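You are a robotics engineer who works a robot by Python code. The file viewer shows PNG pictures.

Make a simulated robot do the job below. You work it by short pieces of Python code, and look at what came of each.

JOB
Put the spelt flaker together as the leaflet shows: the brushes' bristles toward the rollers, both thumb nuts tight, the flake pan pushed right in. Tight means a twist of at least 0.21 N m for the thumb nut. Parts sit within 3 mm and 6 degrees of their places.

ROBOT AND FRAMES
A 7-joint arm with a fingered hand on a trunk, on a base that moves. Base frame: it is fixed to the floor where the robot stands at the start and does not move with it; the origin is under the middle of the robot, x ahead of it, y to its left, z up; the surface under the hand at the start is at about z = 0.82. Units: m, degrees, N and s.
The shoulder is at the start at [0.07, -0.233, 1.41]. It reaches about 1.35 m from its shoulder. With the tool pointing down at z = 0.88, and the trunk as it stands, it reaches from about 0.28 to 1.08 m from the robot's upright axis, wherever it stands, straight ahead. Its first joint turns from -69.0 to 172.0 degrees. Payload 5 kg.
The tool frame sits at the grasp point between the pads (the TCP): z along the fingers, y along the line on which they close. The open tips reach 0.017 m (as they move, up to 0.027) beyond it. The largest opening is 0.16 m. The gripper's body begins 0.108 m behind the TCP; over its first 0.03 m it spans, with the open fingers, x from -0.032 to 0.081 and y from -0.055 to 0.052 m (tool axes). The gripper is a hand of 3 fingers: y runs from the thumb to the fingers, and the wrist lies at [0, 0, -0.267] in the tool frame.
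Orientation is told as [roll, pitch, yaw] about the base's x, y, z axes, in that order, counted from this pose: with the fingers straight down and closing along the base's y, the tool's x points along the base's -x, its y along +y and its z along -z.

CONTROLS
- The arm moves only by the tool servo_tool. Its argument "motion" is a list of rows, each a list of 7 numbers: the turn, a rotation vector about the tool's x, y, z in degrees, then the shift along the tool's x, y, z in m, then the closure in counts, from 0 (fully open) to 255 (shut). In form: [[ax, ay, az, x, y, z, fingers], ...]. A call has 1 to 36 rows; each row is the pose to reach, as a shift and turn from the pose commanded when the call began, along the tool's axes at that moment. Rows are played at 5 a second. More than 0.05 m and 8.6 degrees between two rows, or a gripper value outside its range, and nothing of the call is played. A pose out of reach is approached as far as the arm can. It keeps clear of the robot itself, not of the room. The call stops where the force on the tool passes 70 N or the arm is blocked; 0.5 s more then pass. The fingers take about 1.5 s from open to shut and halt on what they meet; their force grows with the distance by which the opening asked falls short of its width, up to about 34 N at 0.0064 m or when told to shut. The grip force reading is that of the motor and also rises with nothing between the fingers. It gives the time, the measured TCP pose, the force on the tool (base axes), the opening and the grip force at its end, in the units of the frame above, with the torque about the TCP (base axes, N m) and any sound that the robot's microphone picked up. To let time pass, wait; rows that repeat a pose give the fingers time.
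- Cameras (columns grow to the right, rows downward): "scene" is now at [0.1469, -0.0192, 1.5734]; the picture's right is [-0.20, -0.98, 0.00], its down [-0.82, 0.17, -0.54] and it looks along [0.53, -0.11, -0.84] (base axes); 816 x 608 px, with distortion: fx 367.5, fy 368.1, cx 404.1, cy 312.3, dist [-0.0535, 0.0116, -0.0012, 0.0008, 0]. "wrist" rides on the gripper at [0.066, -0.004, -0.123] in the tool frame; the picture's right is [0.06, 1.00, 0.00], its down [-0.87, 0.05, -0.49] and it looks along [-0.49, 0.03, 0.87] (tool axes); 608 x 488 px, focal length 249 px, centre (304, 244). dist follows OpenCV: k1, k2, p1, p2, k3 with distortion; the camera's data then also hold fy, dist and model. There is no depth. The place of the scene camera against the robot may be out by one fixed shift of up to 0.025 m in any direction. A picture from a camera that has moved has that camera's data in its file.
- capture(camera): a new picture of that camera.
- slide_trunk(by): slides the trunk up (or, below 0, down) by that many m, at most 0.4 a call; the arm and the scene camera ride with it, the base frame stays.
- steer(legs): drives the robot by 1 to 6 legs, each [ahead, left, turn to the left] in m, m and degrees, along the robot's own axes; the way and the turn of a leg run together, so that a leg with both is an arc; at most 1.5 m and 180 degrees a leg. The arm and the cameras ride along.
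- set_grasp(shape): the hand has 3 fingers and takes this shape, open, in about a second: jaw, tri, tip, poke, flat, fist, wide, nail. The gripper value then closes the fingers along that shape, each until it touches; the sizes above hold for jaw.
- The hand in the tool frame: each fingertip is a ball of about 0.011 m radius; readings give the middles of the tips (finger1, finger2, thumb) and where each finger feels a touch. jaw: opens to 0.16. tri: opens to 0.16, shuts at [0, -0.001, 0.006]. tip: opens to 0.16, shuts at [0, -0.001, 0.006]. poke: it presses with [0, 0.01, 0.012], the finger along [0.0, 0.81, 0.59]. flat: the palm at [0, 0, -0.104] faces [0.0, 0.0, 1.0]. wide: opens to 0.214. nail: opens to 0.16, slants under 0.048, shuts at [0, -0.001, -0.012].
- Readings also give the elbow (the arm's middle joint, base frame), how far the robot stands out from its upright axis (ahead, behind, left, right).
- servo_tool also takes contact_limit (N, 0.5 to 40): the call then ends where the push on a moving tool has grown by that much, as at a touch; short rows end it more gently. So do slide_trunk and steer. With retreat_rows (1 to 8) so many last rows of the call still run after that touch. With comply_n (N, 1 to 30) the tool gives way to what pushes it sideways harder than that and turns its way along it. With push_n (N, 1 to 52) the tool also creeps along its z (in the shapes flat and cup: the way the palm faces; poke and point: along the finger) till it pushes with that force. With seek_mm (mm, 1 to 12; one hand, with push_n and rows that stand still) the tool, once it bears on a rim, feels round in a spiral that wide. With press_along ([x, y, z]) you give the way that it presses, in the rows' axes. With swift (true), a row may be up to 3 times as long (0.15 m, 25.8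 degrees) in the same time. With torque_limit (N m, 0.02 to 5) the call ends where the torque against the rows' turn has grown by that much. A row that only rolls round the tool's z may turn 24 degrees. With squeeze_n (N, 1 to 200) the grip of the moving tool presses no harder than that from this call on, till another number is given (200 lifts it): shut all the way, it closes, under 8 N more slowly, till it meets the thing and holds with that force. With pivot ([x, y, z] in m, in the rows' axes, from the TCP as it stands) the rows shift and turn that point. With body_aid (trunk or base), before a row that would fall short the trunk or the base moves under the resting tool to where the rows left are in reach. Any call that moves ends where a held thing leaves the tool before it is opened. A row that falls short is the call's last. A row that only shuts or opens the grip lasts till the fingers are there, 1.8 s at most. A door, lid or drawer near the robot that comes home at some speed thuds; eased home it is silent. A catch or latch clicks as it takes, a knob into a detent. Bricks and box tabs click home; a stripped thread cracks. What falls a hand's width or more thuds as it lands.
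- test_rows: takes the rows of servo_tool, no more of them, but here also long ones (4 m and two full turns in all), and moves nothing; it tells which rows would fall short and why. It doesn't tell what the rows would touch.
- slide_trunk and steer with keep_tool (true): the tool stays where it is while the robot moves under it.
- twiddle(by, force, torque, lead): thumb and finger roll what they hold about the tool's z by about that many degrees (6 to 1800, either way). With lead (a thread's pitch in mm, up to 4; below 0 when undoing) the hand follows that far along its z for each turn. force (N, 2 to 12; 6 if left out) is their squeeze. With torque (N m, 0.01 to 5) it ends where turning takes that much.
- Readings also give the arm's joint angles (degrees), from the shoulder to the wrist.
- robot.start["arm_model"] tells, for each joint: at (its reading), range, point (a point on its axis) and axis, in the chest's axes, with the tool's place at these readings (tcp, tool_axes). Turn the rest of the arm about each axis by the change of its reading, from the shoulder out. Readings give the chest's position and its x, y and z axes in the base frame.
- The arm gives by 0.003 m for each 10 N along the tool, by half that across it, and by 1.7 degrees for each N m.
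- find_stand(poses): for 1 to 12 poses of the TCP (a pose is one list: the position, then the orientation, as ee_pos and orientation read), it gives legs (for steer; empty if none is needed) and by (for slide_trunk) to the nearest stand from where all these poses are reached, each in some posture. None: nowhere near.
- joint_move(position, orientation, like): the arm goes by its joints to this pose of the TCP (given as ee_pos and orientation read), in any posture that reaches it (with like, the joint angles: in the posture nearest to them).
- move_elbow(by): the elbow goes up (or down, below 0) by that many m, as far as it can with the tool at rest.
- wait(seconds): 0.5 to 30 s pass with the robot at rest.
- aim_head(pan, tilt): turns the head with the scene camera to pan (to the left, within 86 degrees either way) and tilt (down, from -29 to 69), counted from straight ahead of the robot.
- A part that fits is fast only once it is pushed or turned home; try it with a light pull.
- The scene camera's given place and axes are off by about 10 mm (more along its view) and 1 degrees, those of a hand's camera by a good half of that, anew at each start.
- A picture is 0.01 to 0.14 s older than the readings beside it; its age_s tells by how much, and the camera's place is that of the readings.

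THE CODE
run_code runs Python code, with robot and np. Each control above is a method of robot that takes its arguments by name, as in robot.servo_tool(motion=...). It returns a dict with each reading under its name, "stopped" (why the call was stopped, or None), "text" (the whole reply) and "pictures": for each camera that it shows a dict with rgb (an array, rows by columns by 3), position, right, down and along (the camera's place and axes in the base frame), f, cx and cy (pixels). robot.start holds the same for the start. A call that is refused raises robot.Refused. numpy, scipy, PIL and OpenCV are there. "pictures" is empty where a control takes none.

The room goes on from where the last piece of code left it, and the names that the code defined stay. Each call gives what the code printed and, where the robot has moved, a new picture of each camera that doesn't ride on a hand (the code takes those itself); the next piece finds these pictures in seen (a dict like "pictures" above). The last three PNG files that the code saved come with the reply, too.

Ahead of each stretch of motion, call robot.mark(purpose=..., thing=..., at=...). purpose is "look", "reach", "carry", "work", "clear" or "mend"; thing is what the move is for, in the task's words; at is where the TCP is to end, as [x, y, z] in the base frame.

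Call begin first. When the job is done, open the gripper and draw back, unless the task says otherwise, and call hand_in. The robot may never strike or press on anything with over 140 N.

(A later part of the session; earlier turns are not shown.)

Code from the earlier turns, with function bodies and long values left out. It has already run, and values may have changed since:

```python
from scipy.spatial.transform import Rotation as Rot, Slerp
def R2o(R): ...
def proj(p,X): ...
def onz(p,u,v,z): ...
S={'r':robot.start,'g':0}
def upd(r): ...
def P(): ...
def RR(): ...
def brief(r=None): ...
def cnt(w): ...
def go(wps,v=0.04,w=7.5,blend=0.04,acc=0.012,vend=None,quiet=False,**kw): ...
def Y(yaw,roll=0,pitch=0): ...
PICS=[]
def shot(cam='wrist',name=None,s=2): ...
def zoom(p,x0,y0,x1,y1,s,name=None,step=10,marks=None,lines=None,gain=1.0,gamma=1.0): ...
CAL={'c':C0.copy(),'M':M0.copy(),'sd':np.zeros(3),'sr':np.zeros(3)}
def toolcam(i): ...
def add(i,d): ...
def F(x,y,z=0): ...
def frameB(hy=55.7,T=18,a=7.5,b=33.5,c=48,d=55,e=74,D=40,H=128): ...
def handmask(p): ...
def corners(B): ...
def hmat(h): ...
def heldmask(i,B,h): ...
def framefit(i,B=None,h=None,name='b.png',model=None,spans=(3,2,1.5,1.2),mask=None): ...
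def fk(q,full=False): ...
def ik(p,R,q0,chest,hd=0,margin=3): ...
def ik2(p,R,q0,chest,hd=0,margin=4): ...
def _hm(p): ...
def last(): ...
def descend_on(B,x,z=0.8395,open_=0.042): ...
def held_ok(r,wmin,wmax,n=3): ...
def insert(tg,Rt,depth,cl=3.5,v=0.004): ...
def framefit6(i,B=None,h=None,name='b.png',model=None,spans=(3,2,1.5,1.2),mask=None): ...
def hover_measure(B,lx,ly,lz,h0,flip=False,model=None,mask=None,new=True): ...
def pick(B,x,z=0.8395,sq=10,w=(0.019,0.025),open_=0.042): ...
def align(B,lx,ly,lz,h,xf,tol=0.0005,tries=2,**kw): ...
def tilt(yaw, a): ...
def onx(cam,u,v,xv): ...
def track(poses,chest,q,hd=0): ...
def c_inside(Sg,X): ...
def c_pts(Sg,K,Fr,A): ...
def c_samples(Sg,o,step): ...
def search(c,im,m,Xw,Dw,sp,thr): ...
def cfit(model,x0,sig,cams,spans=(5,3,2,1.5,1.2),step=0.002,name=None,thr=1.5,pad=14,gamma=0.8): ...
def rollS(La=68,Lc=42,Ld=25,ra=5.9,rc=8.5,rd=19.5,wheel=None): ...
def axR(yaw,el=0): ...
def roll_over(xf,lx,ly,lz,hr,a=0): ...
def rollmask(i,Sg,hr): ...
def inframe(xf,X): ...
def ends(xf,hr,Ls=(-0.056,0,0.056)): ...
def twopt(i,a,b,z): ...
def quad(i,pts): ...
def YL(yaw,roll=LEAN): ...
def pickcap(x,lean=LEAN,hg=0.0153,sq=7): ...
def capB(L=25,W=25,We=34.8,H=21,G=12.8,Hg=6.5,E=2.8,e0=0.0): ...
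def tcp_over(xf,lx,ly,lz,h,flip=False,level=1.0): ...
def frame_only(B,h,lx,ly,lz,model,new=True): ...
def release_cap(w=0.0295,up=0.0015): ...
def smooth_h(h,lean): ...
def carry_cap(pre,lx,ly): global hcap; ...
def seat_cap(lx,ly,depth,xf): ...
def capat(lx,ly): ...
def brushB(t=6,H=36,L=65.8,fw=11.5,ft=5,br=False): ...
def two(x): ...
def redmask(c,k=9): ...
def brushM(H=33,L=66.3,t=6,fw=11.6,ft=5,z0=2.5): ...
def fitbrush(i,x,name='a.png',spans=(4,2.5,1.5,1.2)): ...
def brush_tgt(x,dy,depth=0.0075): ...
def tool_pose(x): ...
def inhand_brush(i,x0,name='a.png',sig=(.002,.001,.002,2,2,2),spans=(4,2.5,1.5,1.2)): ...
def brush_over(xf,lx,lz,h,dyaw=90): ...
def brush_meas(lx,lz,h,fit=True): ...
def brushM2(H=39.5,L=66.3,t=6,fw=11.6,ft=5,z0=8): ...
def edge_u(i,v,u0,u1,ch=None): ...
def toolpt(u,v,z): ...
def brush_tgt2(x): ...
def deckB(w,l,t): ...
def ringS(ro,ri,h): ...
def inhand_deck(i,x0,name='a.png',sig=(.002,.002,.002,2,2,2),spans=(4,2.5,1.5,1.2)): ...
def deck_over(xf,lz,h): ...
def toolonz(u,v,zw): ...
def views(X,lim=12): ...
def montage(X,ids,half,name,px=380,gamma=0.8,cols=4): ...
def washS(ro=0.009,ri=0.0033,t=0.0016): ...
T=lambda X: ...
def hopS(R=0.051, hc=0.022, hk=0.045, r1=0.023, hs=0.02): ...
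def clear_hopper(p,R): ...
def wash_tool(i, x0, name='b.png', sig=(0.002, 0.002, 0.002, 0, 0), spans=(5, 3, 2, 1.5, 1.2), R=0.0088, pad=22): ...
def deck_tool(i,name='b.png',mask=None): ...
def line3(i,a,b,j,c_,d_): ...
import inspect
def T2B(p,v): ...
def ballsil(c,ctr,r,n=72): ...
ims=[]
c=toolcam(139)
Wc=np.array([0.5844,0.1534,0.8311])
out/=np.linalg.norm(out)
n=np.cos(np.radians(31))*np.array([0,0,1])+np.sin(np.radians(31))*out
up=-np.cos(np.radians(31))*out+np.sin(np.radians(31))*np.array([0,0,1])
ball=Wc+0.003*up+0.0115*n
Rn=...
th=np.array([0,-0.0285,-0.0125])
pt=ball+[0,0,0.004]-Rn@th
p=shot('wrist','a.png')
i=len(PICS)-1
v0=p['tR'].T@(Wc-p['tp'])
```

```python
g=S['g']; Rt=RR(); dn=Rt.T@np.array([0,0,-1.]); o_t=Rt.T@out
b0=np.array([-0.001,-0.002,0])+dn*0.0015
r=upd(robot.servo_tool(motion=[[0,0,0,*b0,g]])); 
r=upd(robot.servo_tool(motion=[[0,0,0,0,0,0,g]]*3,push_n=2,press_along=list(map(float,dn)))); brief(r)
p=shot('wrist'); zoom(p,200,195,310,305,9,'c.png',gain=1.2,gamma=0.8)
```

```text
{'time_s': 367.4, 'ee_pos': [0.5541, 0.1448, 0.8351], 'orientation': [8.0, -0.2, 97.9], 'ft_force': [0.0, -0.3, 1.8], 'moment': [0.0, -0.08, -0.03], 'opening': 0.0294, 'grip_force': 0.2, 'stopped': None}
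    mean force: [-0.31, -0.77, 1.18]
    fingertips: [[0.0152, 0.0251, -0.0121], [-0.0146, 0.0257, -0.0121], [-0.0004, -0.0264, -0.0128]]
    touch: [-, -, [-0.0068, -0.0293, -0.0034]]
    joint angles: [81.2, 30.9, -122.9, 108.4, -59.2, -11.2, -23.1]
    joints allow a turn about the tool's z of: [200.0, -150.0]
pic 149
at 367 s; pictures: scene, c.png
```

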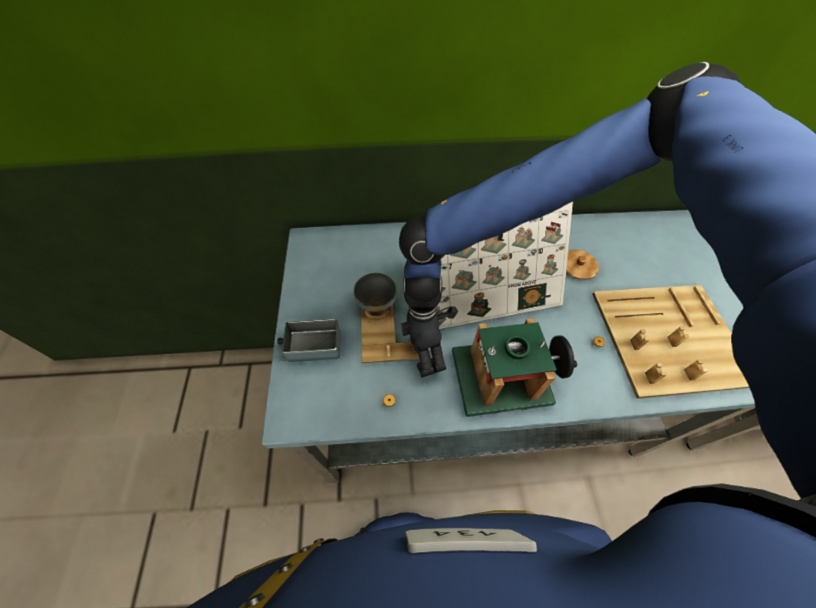

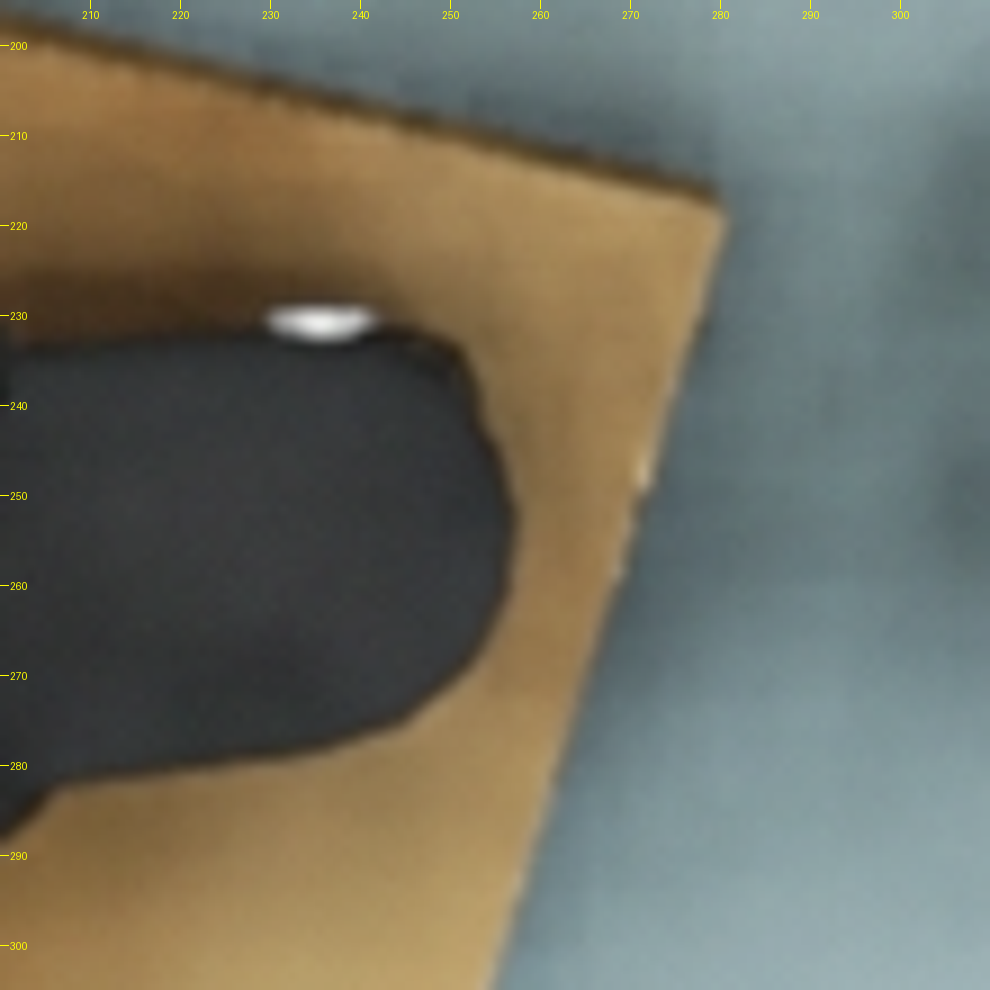

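```python
rows=[[0,0,0,*(o_t*0.0007*k+dn*min(0.0003*k,0.003)),g] for k in range(1,13)]
r=upd(robot.servo_tool(motion=rows,push_n=2,press_along=list(map(float,dn)))); brief(r)
p=shot('wrist'); zoom(p,200,195,310,305,9,'c.png',gain=1.2,gamma=0.8)
```

```text
{'time_s': 370.1, 'ee_pos': [0.5558, 0.1374, 0.832], 'orientation': [8.0, -0.2, 97.9], 'ft_force': [0.1, 0.3, 2.7], 'moment': [0.03, -0.05, 0.0], 'opening': 0.0304, 'grip_force': 0.1, 'stopped': None}
    fingertips: [[0.0152, 0.0251, -0.0121], [-0.0146, 0.0257, -0.0121], [-0.0004, -0.0264, -0.0128]]
    touch: [-, -, [-0.0073, -0.0287, -0.0019]]
    joint angles: [80.9, 31.6, -123.1, 108.3, -58.9, -11.5, -24.0]
    joints allow a turn about the tool's z of: [200.0, -150.0]
pic 150
at 370 s; pictures: scene, c.png
```

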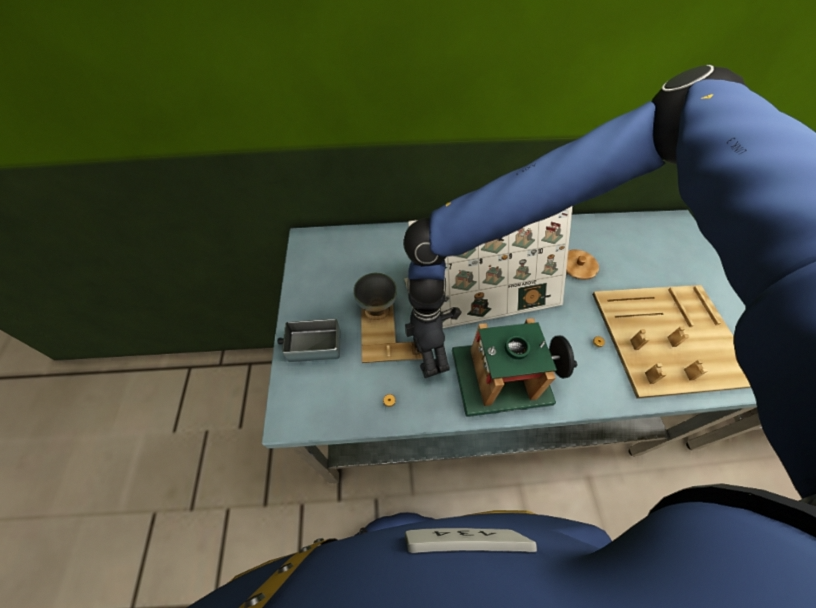

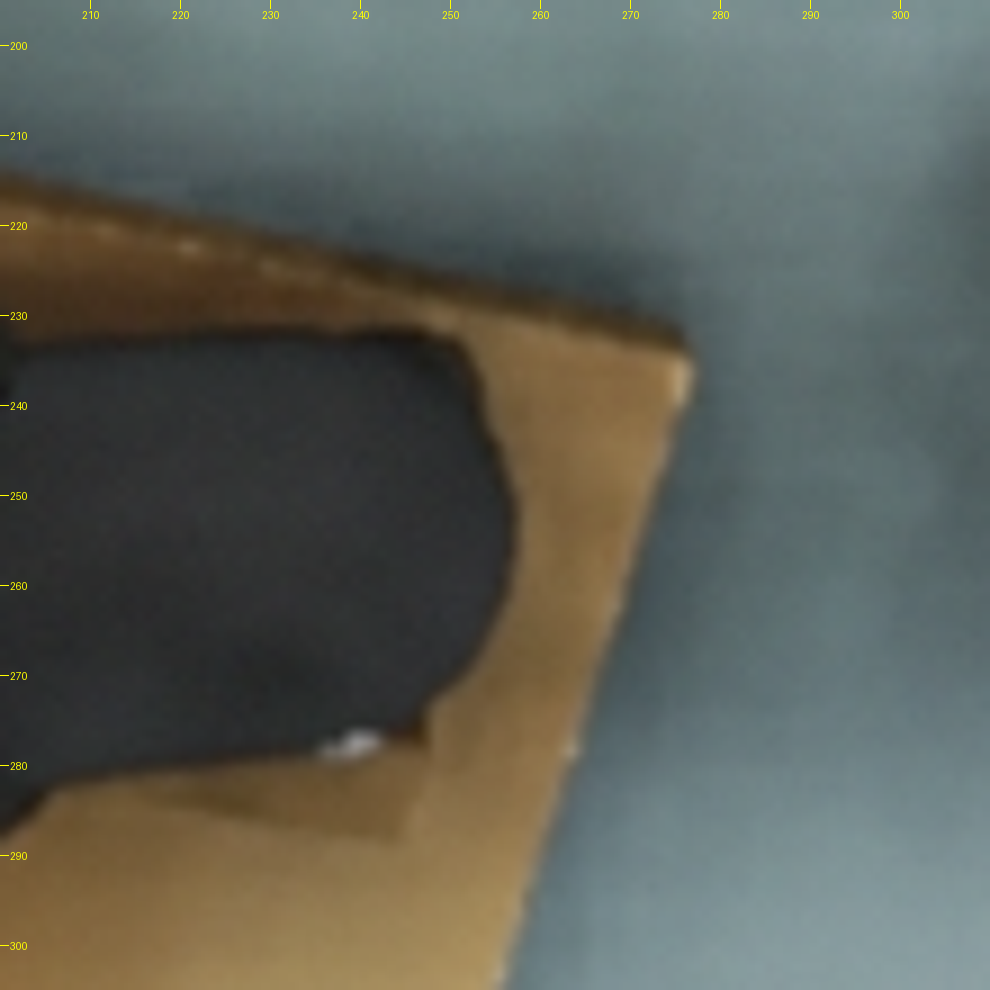

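```python
p=PICS[150]; c=toolcam(150)
def tcamB(i):
    p=PICS[i]; c=toolcam(i); R=p['tR']
    d=dict(c); d['position']=p['tp']+R@c['position']
    for k in ('right','down','along'): d[k]=R@c[k]
    return d
cB=tcamB(150)
for nm,uv,z in [('ridge front-near',(247.7,277),0.8325),('ridge back-near',(244,288.5),0.8325),('ridge back',(215,283.5),0.8325),('washer top',(239.5,278.5),0.835),('board corner',(276.5,235),0.8245)]:
    print(nm,np.round(onz(cB,*uv,z),4))
cB=tcamB(147)
for nm,uv,z in [('ridge front-near',(315,239),0.8325),('ridge back-near',(312,249),0.8325),('washer top',(300,237.5),0.8357),('board corner',(344.5,199),0.8245)]:
    print(nm,np.round(onz(cB,*uv,z),4))
print('ball',P()+RR()@th, 'touch',P()+RR()@np.array([-0.0073,-0.0287,-0.0019]))
```

```text
ridge front-near [0.5761 0.1615 0.8325]
ridge back-near [0.5775 0.17   0.8325]
ridge back [0.5936 0.1676 0.8325]
washer top [0.5805 0.161  0.835 ]
board corner [0.5628 0.1371 0.8245]
ridge front-near [0.5753 0.1619 0.8325]
ridge back-near [0.5756 0.1693 0.8325]
washer top [0.5849 0.161  0.8357]
board corner [0.5625 0.1361 0.8245]
ball [0.5855 0.1415 0.8404] touch [0.5832 0.1486 0.8299]
at 370 s; pictures: none, as the robot has not moved
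```

```python
off=RR()@th
def B(x,y,z): return np.array([x,y,z])-off
robot.mark(purpose='mend',thing='washer',at=list(B(0.5835,0.145,0.838)))
r=go([(B(0.5855,0.1435,0.847),None,None),(B(0.5855,0.155,0.8515),None,None),(B(0.5858,0.168,0.8505),None,None),(B(0.586,0.1705,0.8458),None,None),(B(0.585,0.162,0.8455),None,None)],v=0.007,blend=0.004,acc=0.004,vend=0.0025)
p=shot('wrist'); a=zoom(p,200,195,310,305,6,None,gain=1.2,gamma=0.8); a.save('c.png')
```

```text
{'time_s': 372.4, 'ee_pos': [0.5543, 0.1576, 0.8359], 'orientation': [8.0, -0.2, 97.9], 'ft_force': [-0.5, 0.2, 1.6], 'moment': [0.04, -0.03, -0.01], 'opening': 0.0303, 'grip_force': 0.0, 'stopped': None}
    fingertips: [[0.0152, 0.0251, -0.0121], [-0.0146, 0.0257, -0.0121], [-0.0008, -0.0259, -0.0132]]
    touch: [-, -, [0.0003, -0.0274, -0.0014]]
    joint angles: [80.7, 30.0, -122.1, 108.3, -59.9, -11.4, -22.2]
    joints allow a turn about the tool's z of: [200.0, -150.0]
pic 151
at 372 s; pictures: scene, c.png
```

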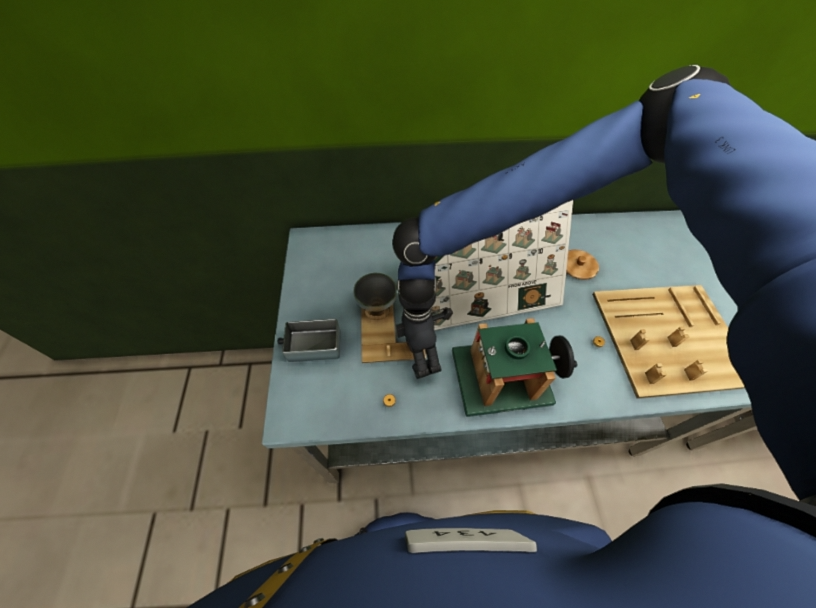

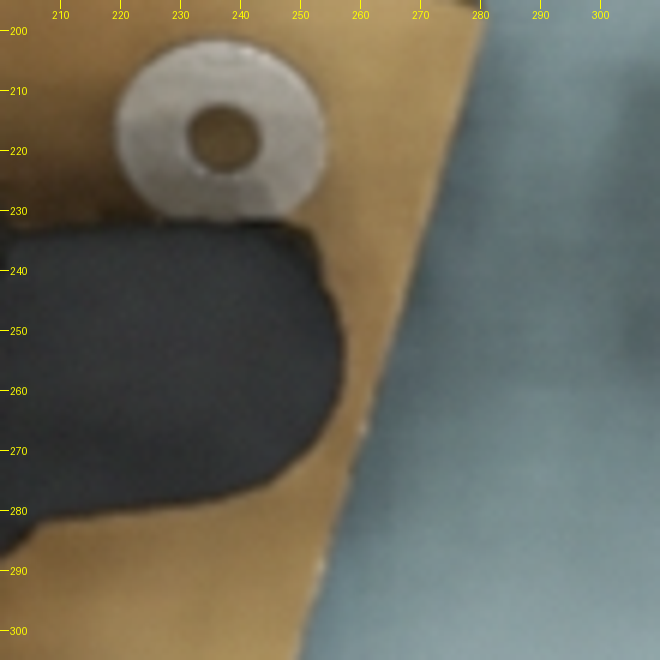

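```python
p=PICS[151]; v0=p['tR'].T@(np.array([0.584,0.150,0.827])-p['tp']); print(v0)
c=toolcam(151); v1=onz(c,236.5,217.5,v0[2]); print(v1)
res=[]
for ry in (0,-15):
    x=wash_tool(151,[*v1,-8,ry],sig=(.003,.003,.003,10,15),R=0.009,spans=(6,4,2,1.5,1.2))
    nn=p['tR']@Rot.from_rotvec([x[3],x[4],0],degrees=True).as_matrix()@np.array([0,0,-1.])
    print(np.round(p['tp']+p['tR']@x[:3],4),np.round(nn,3))
print(np.round(onz(tcamB(151),236.8,218,0.8261),4))
zoom(p,195,170,305,280,8,'c.png',gain=1.3,gamma=0.75)
```

```text
[ 0.0116 -0.0293  0.0048]
[ 0.0114 -0.0291  0.0048]
cfit [ 0.0104 -0.029   0.0059 10.7609 -4.1565] n [(115, 115)] med 0.18
[0.5834 0.1512 0.8259] [-0.038 -0.081  0.996]
cfit [ 0.0104 -0.0291  0.006  10.8022 -4.5791] n [(115, 115)] med 0.17
[0.5834 0.1512 0.8258] [-0.037 -0.089  0.995]
[0.5836 0.1509 0.8261]
at 372 s; pictures: b.png, c.png
```

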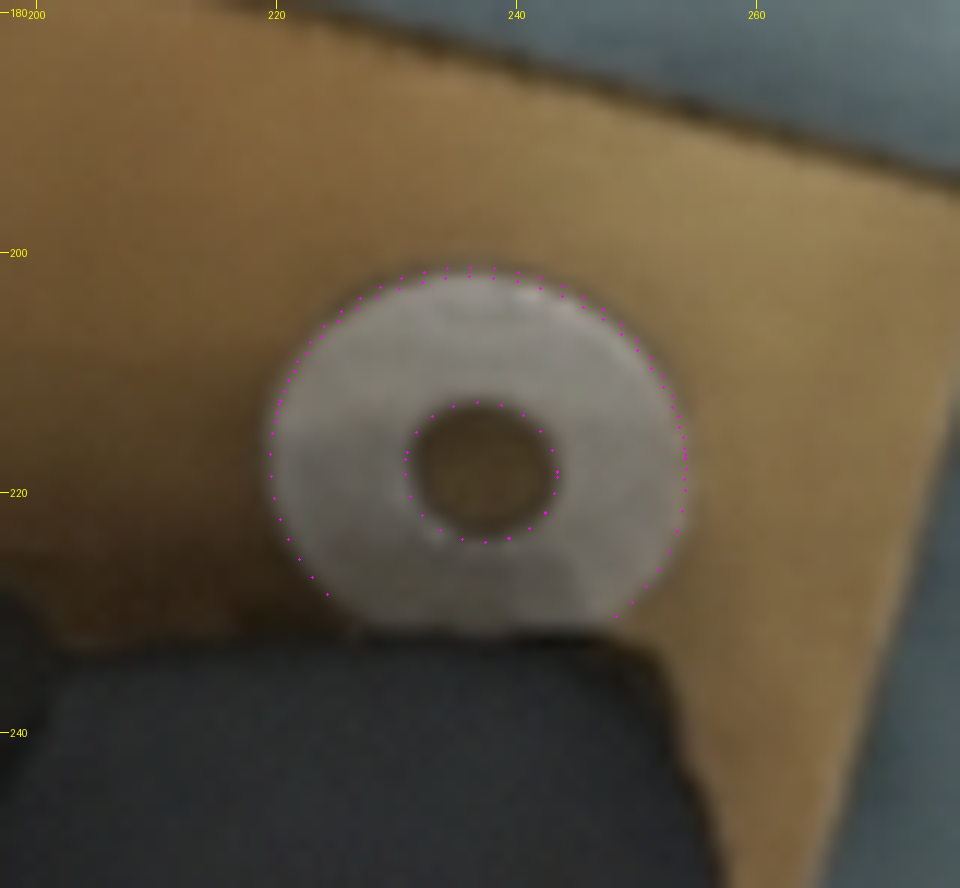

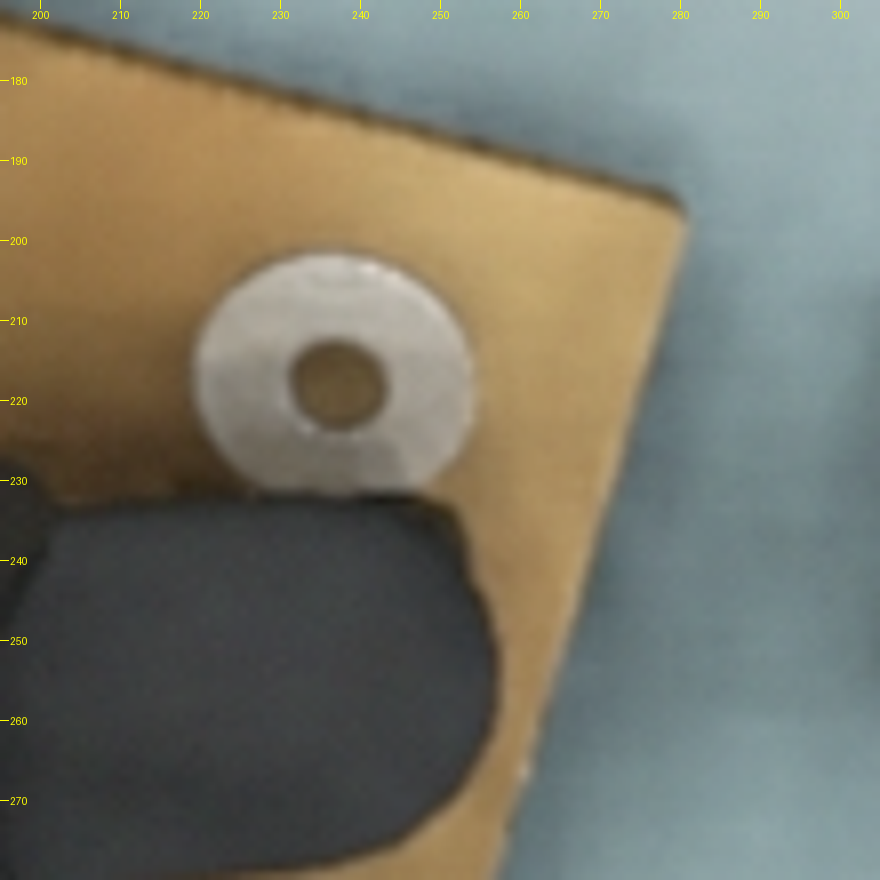

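```python
print(P()+off)
r=go([(B(0.5842,0.156,0.8458),None,None),(B(0.5836,0.1508,0.8425),None,None),(B(0.5834,0.1497,0.8385),None,None)],v=0.005,blend=0.002,acc=0.003,quiet=True)
Rt=RR(); dn=Rt.T@np.array([0,0,-1.]); o_t=Rt.T@out
rows=[[0,0,0,0,0,0,g]]*2+[[0,0,0,*(o_t*0.001*k),g] for k in range(1,7)]
r=upd(robot.servo_tool(motion=rows,push_n=2,press_along=list(map(float,dn)))); brief(r); print(P()+off)
# lift and go on to the pinch pose, levelling on the way
W2=np.array([0.5828,0.1455,0.8261]); Rp=Y(100,-0.2,0)
pp=W2-Rp@np.array([-0.0079,-0.0005,-0.0015])+[0,0,0.0065]
robot.mark(purpose='reach',thing='washer',at=list(pp-[0,0,0.0065]))
r=go([(P()+[0.002,0,0.006],None,None),(pp+[-0.004,-0.002,0.005],Rp,cnt(0.022)),(pp,Rp,cnt(0.021))],v=0.012,w=4,blend=0.006,acc=0.005,vend=0.003)
p=shot('wrist'); i=len(PICS)-1
zoom(p,230,190,350,310,8,'c.png',gain=1.3,gamma=0.75)
```

```text
[0.584  0.1617 0.8443]
{'time_s': 375.4, 'ee_pos': [0.5531, 0.1403, 0.8324], 'orientation': [8.2, -0.1, 97.9], 'ft_force': [0.9, -0.3, 0.5], 'moment': [0.01, 0.01, 0.02], 'opening': 0.0306, 'grip_force': 0.1, 'stopped': None}
    fingertips: [[0.0152, 0.0251, -0.0121], [-0.0146, 0.0257, -0.0121], [0.001, -0.027, -0.0147]]
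    joint angles: [80.4, 31.6, -122.5, 108.3, -59.5, -11.8, -23.9]
    joints allow a turn about the tool's z of: [200.0, -150.0]
[0.5828 0.1444 0.8408]
{'time_s': 377.1, 'ee_pos': [0.5819, 0.1372, 0.8303], 'orientation': [0.0, 0.1, 100.3], 'ft_force': [0.7, -0.2, -1.3], 'moment': [0.0, 0.02, -0.02], 'opening': 0.0216, 'grip_force': 0.1, 'stopped': None}
    fingertips: [[0.016, 0.0207, -0.0114], [-0.015, 0.0215, -0.012], [-0.0005, -0.0222, -0.0139]]
    joint angles: [80.5, 33.1, -122.9, 109.8, -56.0, -20.1, -27.5]
    joints allow a turn about the tool's z of: [210.0, -150.0]
pic 152
at 377 s; pictures: scene, c.png
```

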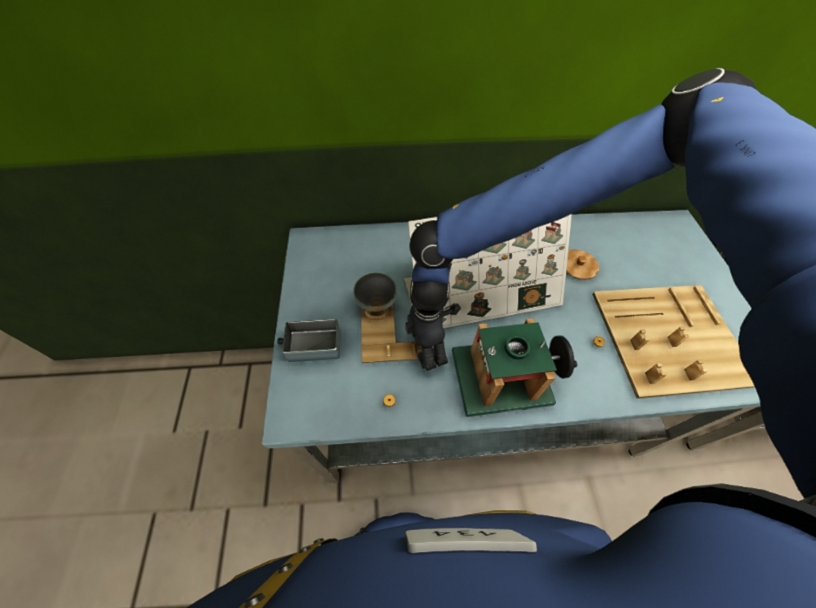

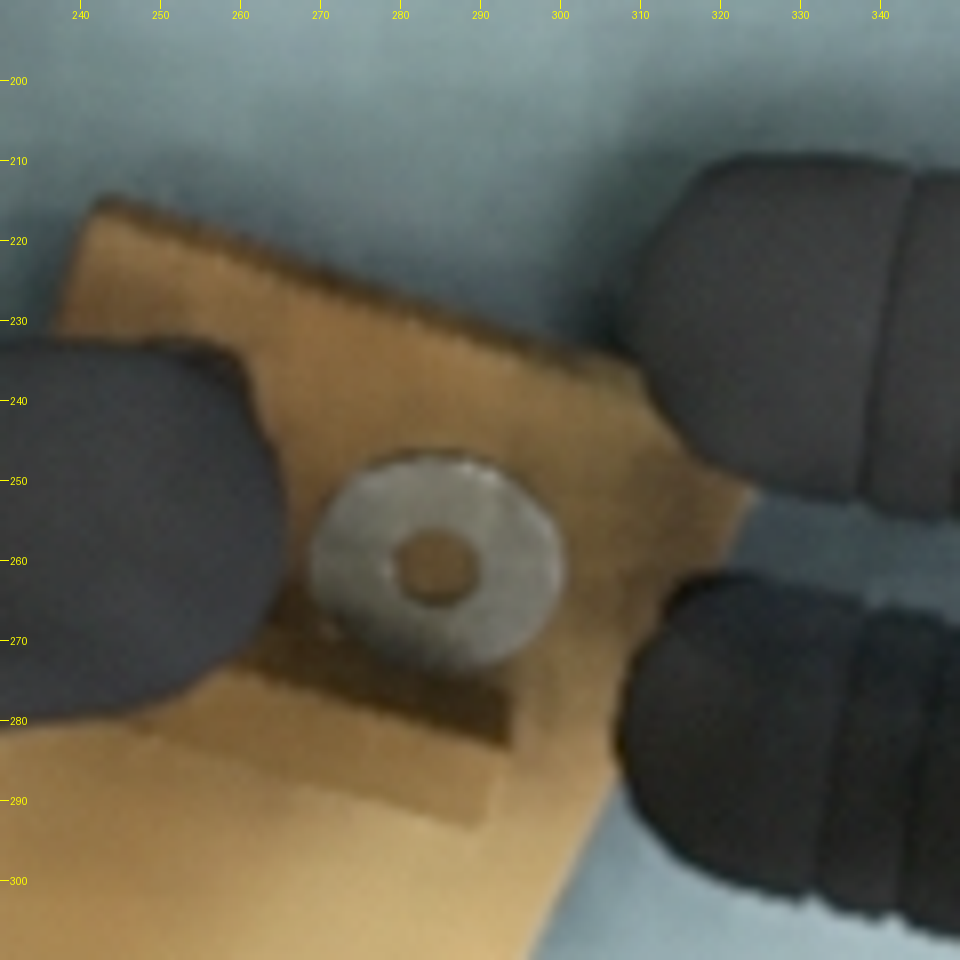

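```python
x=wash_tool(152,[-0.0145,-0.003,0.0043,0,0],R=0.009,sig=(.003,.003,.002,0,0))
c=toolcam(152); zr=x[2]+0.0016-0.008; zb=x[2]+0.0016
rid=np.array([onz(c,u-.5,v-.5,zr) for u,v in [(259,273.5),(293.7,283.5),(290,293.7),(246,281.3)]]); print(np.round(rid*1000,1))
print('ridge foot',np.round(onz(c,293.5,276,zb)*1000,1))
bd=np.array([onz(c,u-.5,v-.5,zb) for u,v in [(241.5,217),(308,239.5),(324.5,251),(306,289),(296,310)]]); print(np.round(bd*1000,1))
w=x[:2]; u=rid[1,:2]-rid[0,:2]; u/=np.linalg.norm(u); nrm=np.array([u[1],-u[0]]); print('ridge dir',u,np.degrees(np.arctan2(-u[0],u[1])),'n',nrm,'washer from face',(w-rid[1,:2])@nrm,'from end',(w-rid[1,:2])@u)
def drect(q):
    a=(q-rid[1,:2])@u; b=(q-rid[1,:2])@nrm
    da=max(a,-0.030-a,0); db=max(b,-0.0075-b,0); return np.hypot(da,db)
for dy in (-20,-15,-10,-5,0,5):
    # yaw change dy (base) = rotation -dy about tool z
    a=np.radians(-dy); M=np.array([[np.cos(a),-np.sin(a)],[np.sin(a),np.cos(a)]])
    out_=[]
    for sh in (0,0.002,0.004):
        ww=w+M@np.array([0,sh])
        out_.append([round(1000*(drect(w+M@np.array([0.0078,-0.0195]))-0.0108),1),round(1000*(drect(ww+M@np.array([0.0078,-0.0165]))-0.0108),1),round(1000*(drect(ww+M@np.array([-0.0072,0.0155]))-0.0102),1)])
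    print(dy,out_)
```

```text
cfit [-0.0131 -0.0027  0.002   0.      0.    ] n [(118, 128)] med 0.18
[[-17.5 -16.9  -4.4]
 [-23.5   2.7  -4.4]
 [-31.1   0.9  -4.4]
 [-23.3 -24.4  -4.4]]
ridge foot [-24.5   2.8   3.6]
[[ 12.7 -26.4   3.6]
 [  1.2   9.4   3.6]
 [ -5.7  19.3   3.6]
 [-33.7  10.6   3.6]
 [-51.5   5.2   3.6]]
ridge dir [-0.2931  0.9561] 17.042470148416054 n [0.9561 0.2931] washer from face 0.00837012944740502 from end -0.008281150921874966
-20 [[np.float64(6.4), np.float64(6.2), np.float64(-3.4)], [np.float64(6.4), np.float64(6.1), np.float64(-1.4)], [np.float64(6.4), np.float64(6.0), np.float64(0.6)]]
-15 [[np.float64(4.7), np.float64(4.8), np.float64(-2.5)], [np.float64(4.7), np.float64(4.8), np.float64(-0.6)], [np.float64(4.7), np.float64(4.9), np.float64(1.4)]]
-10 [[np.float64(2.9), np.float64(3.3), np.float64(-1.6)], [np.float64(2.9), np.float64(3.5), np.float64(0.3)], [np.float64(2.9), np.float64(3.8), np.float64(2.3)]]
-5 [[np.float64(1.1), np.float64(1.8), np.float64(-0.7)], [np.float64(1.1), np.float64(2.2), np.float64(1.3)], [np.float64(1.1), np.float64(2.6), np.float64(3.2)]]
0 [[np.float64(-0.7), np.float64(0.2), np.float64(0.3)], [np.float64(-0.7), np.float64(0.8), np.float64(2.3)], [np.float64(-0.7), np.float64(1.4), np.float64(4.2)]]
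5 [[np.float64(-2.5), np.float64(-1.4), np.float64(1.4)], [np.float64(-2.5), np.float64(-0.6), np.float64(3.3)], [np.float64(-2.5), np.float64(0.1), np.float64(5.2)]]
at 377 s; pictures: b.png
```

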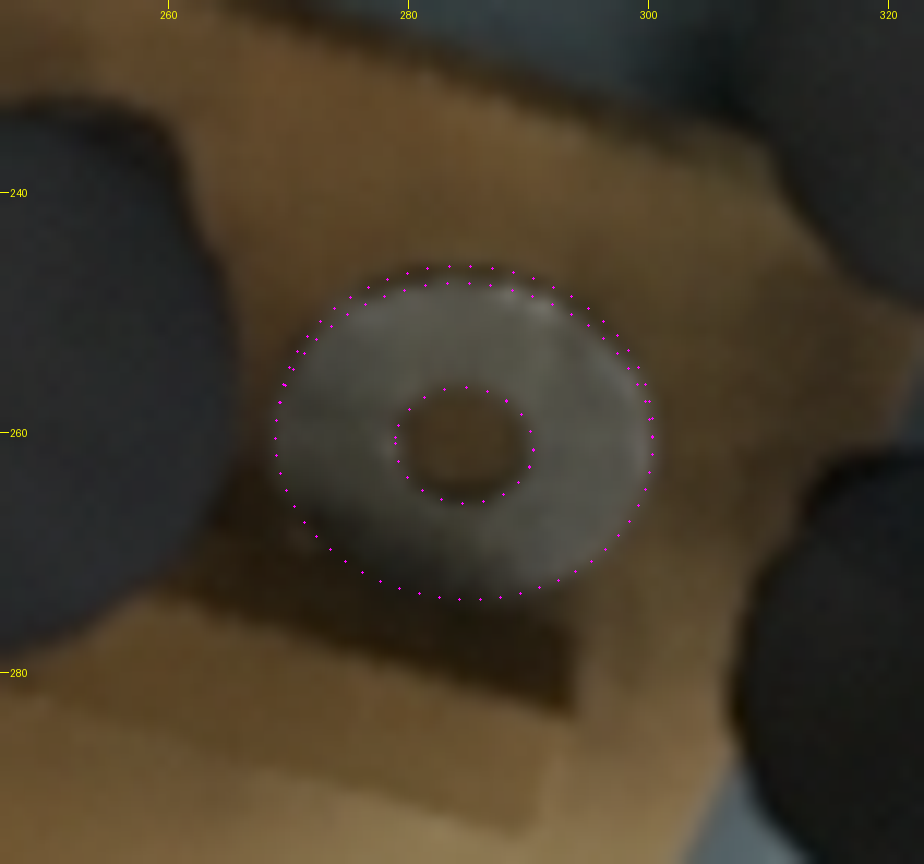

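```python
p=PICS[152]; W2=p['tp']+p['tR']@x[:3]; print(W2)
Rp=Y(97.3,-0.2,0); pp=W2-Rp@np.array([-0.0077,-0.0012,0.0]); print(pp)
robot.mark(purpose='reach',thing='washer',at=list(pp-[0,0,0.0015]))
r=go([(pp+[0,0,0.0015],Rp,cnt(0.0178)),(pp,Rp,cnt(0.0178))],v=0.003,w=1.5,blend=0.001,acc=0.002,contact_limit=3)
p=shot('wrist'); i=len(PICS)-1
x=wash_tool(i,[-0.0077,-0.0012,0.0,0,0],R=0.009,sig=(.003,.003,.002,0,0))
zoom(p,230,190,350,310,8,'c.png',gain=1.3,gamma=0.75)
```

```text
[0.5823 0.1505 0.8283]
[0.582  0.1428 0.8283]
{'time_s': 378.2, 'ee_pos': [0.5833, 0.1424, 0.8279], 'orientation': [-0.3, 0.0, 97.3], 'ft_force': [-0.2, -0.1, 0.1], 'moment': [-0.02, -0.02, 0.0], 'opening': 0.0185, 'grip_force': 0.1, 'stopped': None}
    fingertips: [[0.0139, 0.0191, -0.0119], [-0.0148, 0.0196, -0.0112], [-0.0002, -0.0203, -0.0131]]
    joint angles: [80.0, 32.7, -122.3, 109.6, -56.2, -20.6, -24.2]
    joints allow a turn about the tool's z of: [200.0, -150.0]
pic 153
cfit [-0.0087 -0.0008  0.0011  0.      0.    ] n [(102, 112)] med 0.23
at 378 s; pictures: scene, b.png, c.png
```

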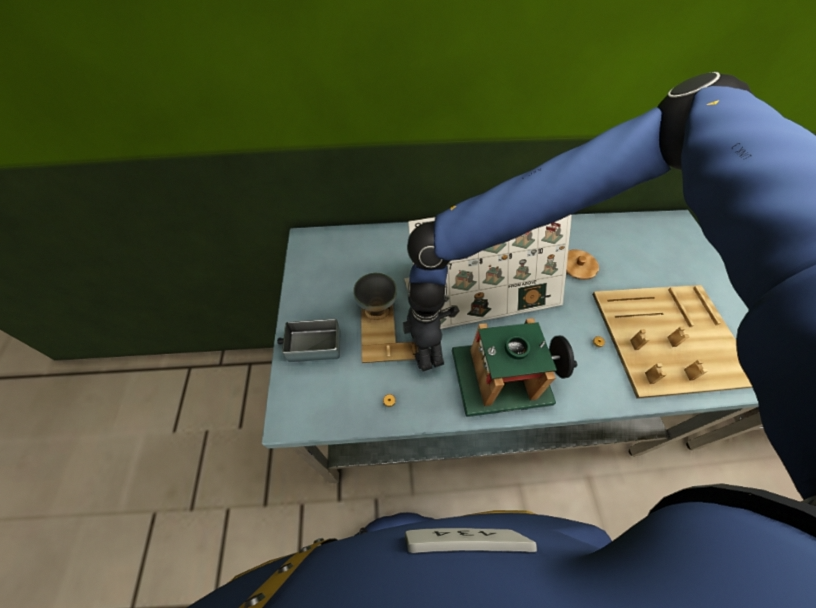

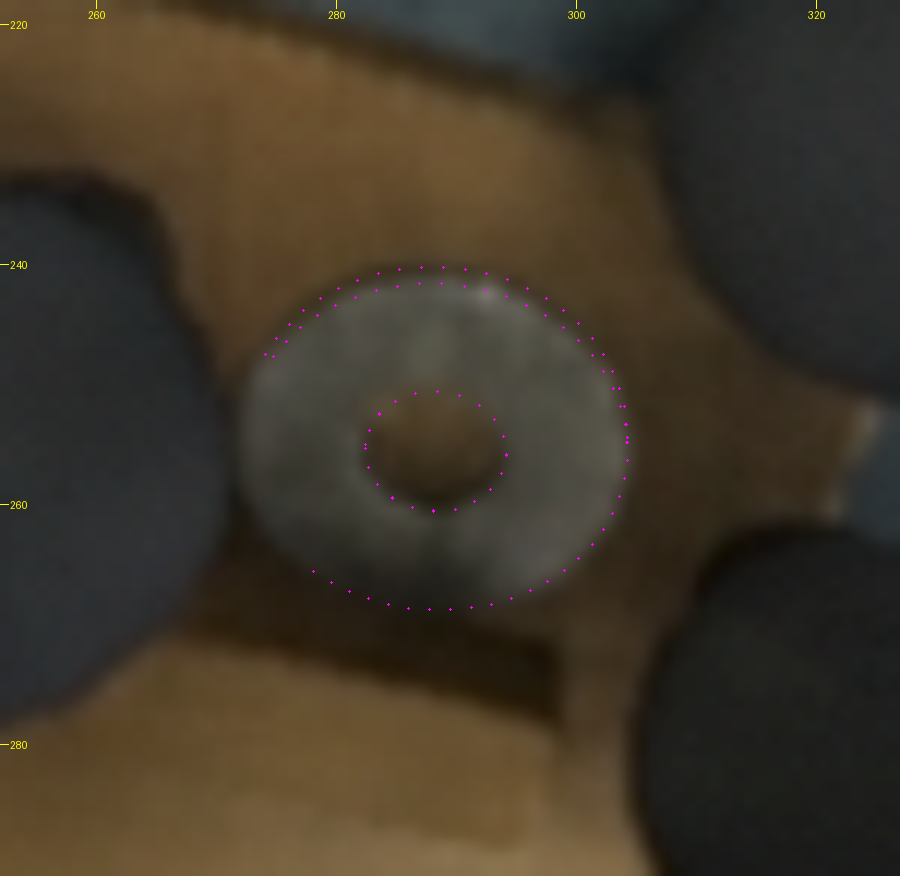

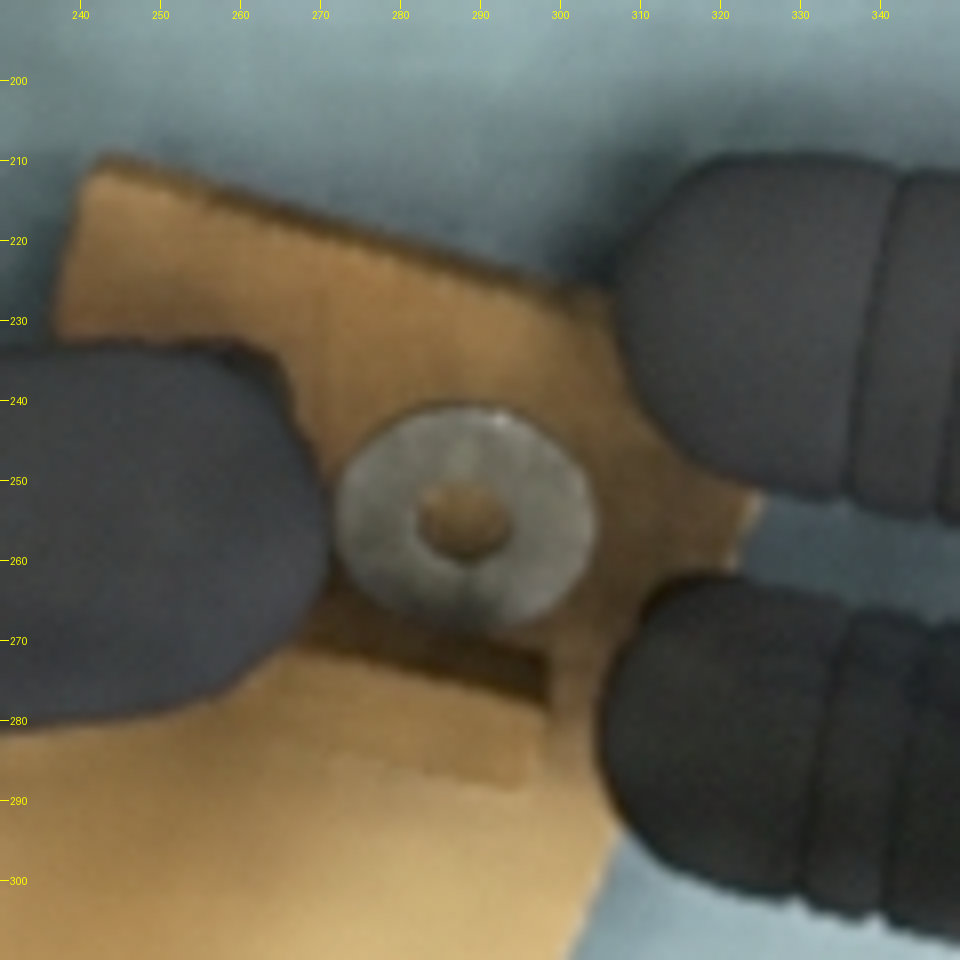

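```python
g=S['g']
r=upd(robot.servo_tool(motion=[[0,0,0,-0.0008,0,0,g]]*5,push_n=2.5)); brief(r)
p=shot('wrist'); i=len(PICS)-1
x=wash_tool(i,[-0.0077,-0.0008,-0.0015,0,0],R=0.009,sig=(.003,.003,.0003,0,0))
x=wash_tool(i,[-0.0077,-0.0008,-0.0015,0,0],R=0.009,sig=(.003,.003,.003,0,0))
```

```text
{'time_s': 379.7, 'ee_pos': [0.5828, 0.1433, 0.8239], 'orientation': [-0.3, 0.0, 97.2], 'ft_force': [-0.6, -0.6, 1.7], 'moment': [0.0, -0.03, -0.03], 'opening': 0.0187, 'grip_force': 0.0, 'stopped': None}
    mean force: [-0.47, -0.62, 0.52]
    fingertips: [[0.0147, 0.0202, -0.0123], [-0.0148, 0.0196, -0.0112], [0.0, -0.0213, -0.0137]]
    touch: [-, [-0.0154, 0.0143, -0.0012], [-0.0109, -0.0224, -0.0091]]
    joint angles: [79.7, 32.6, -122.3, 109.3, -56.0, -20.7, -24.4]
    joints allow a turn about the tool's z of: [200.0, -150.0]
pic 154
cfit [-0.0078 -0.0008 -0.0018  0.      0.    ] n [(122, 128)] med 0.22
cfit [-0.0074 -0.0008 -0.0025  0.      0.    ] n [(121, 128)] med 0.18
at 380 s; pictures: scene, b.png
```

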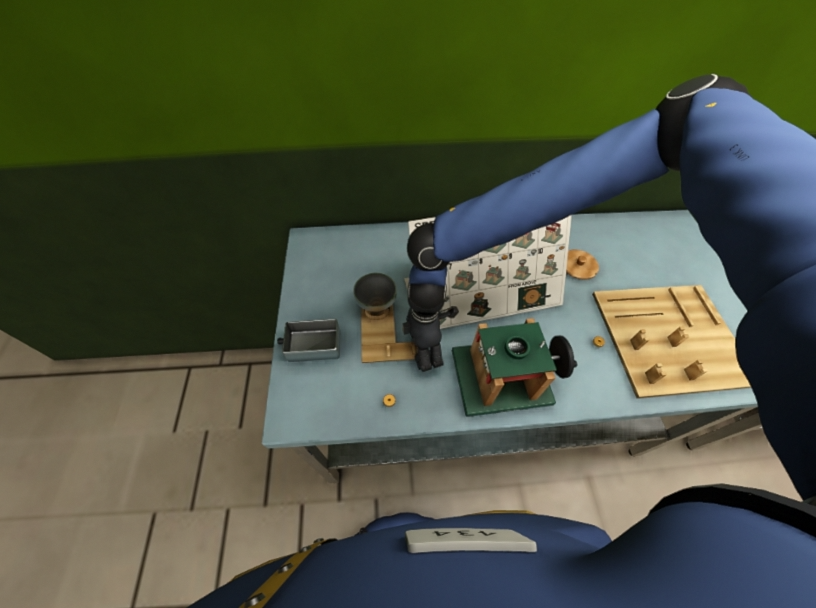

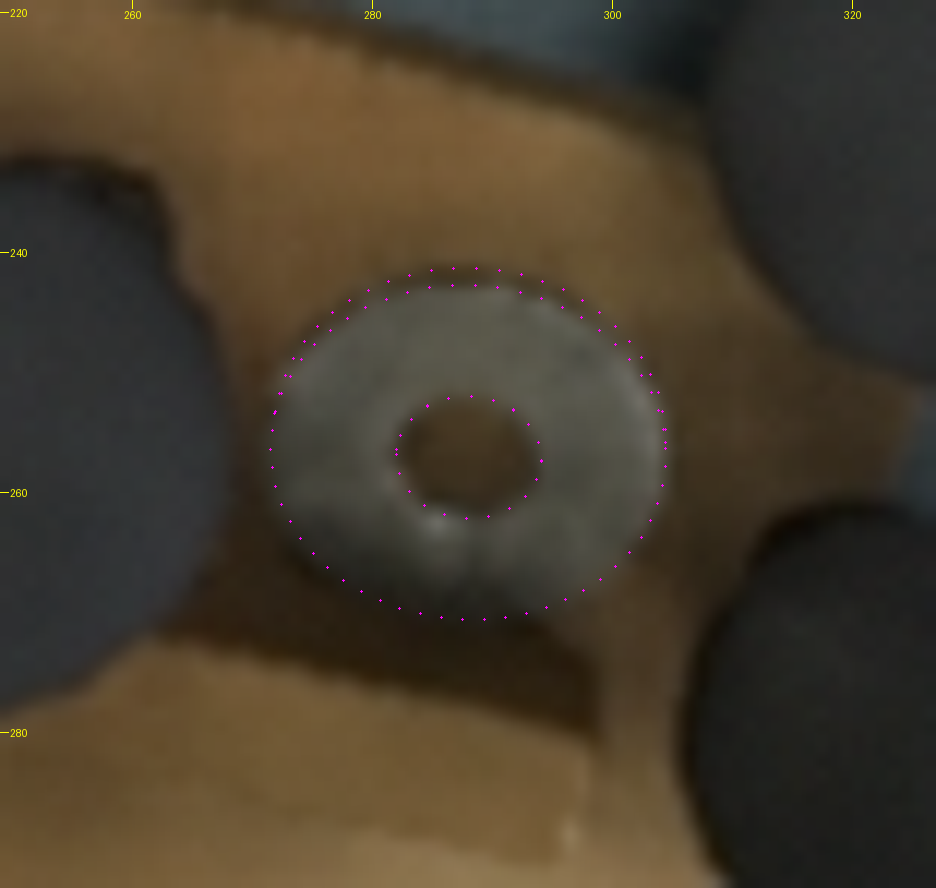

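```python
r=upd(robot.servo_tool(motion=[[0,0,0,0.0003,0,0,g]]+[[0,0,0,0.0003,0,0,255]]*3,push_n=2,squeeze_n=3.5)); S['g']=255; brief(r)
p=shot('wrist'); i=len(PICS)-1
x=wash_tool(i,[-0.0078,-0.0008,-0.0018,0,0],R=0.009,sig=(.003,.003,.0003,0,0))
zoom(p,240,205,340,305,8,'c.png',gain=1.3,gamma=0.75)
```

```text
{'time_s': 380.9, 'ee_pos': [0.5827, 0.1432, 0.8236], 'orientation': [-0.3, 0.0, 97.3], 'ft_force': [-1.0, -0.8, 1.4], 'moment': [0.0, -0.01, 0.03], 'opening': 0.0084, 'grip_force': 3.4, 'stopped': None}
    mean force: [-0.43, -0.76, 1.77]
    fingertips: [[0.0152, 0.0096, -0.0116], [-0.0154, 0.0166, -0.0122], [0.0003, -0.018, -0.0136]]
    touch: [-, [-0.0153, 0.0126, -0.0047], -]
    joint angles: [79.7, 32.6, -122.3, 109.3, -56.0, -20.7, -24.5]
    joints allow a turn about the tool's z of: [200.0, -150.0]
pic 155
cfit [-0.0079 -0.0005 -0.0019  0.      0.    ] n [(36, 40)] med 0.2
at 381 s; pictures: scene, b.png, c.png
```

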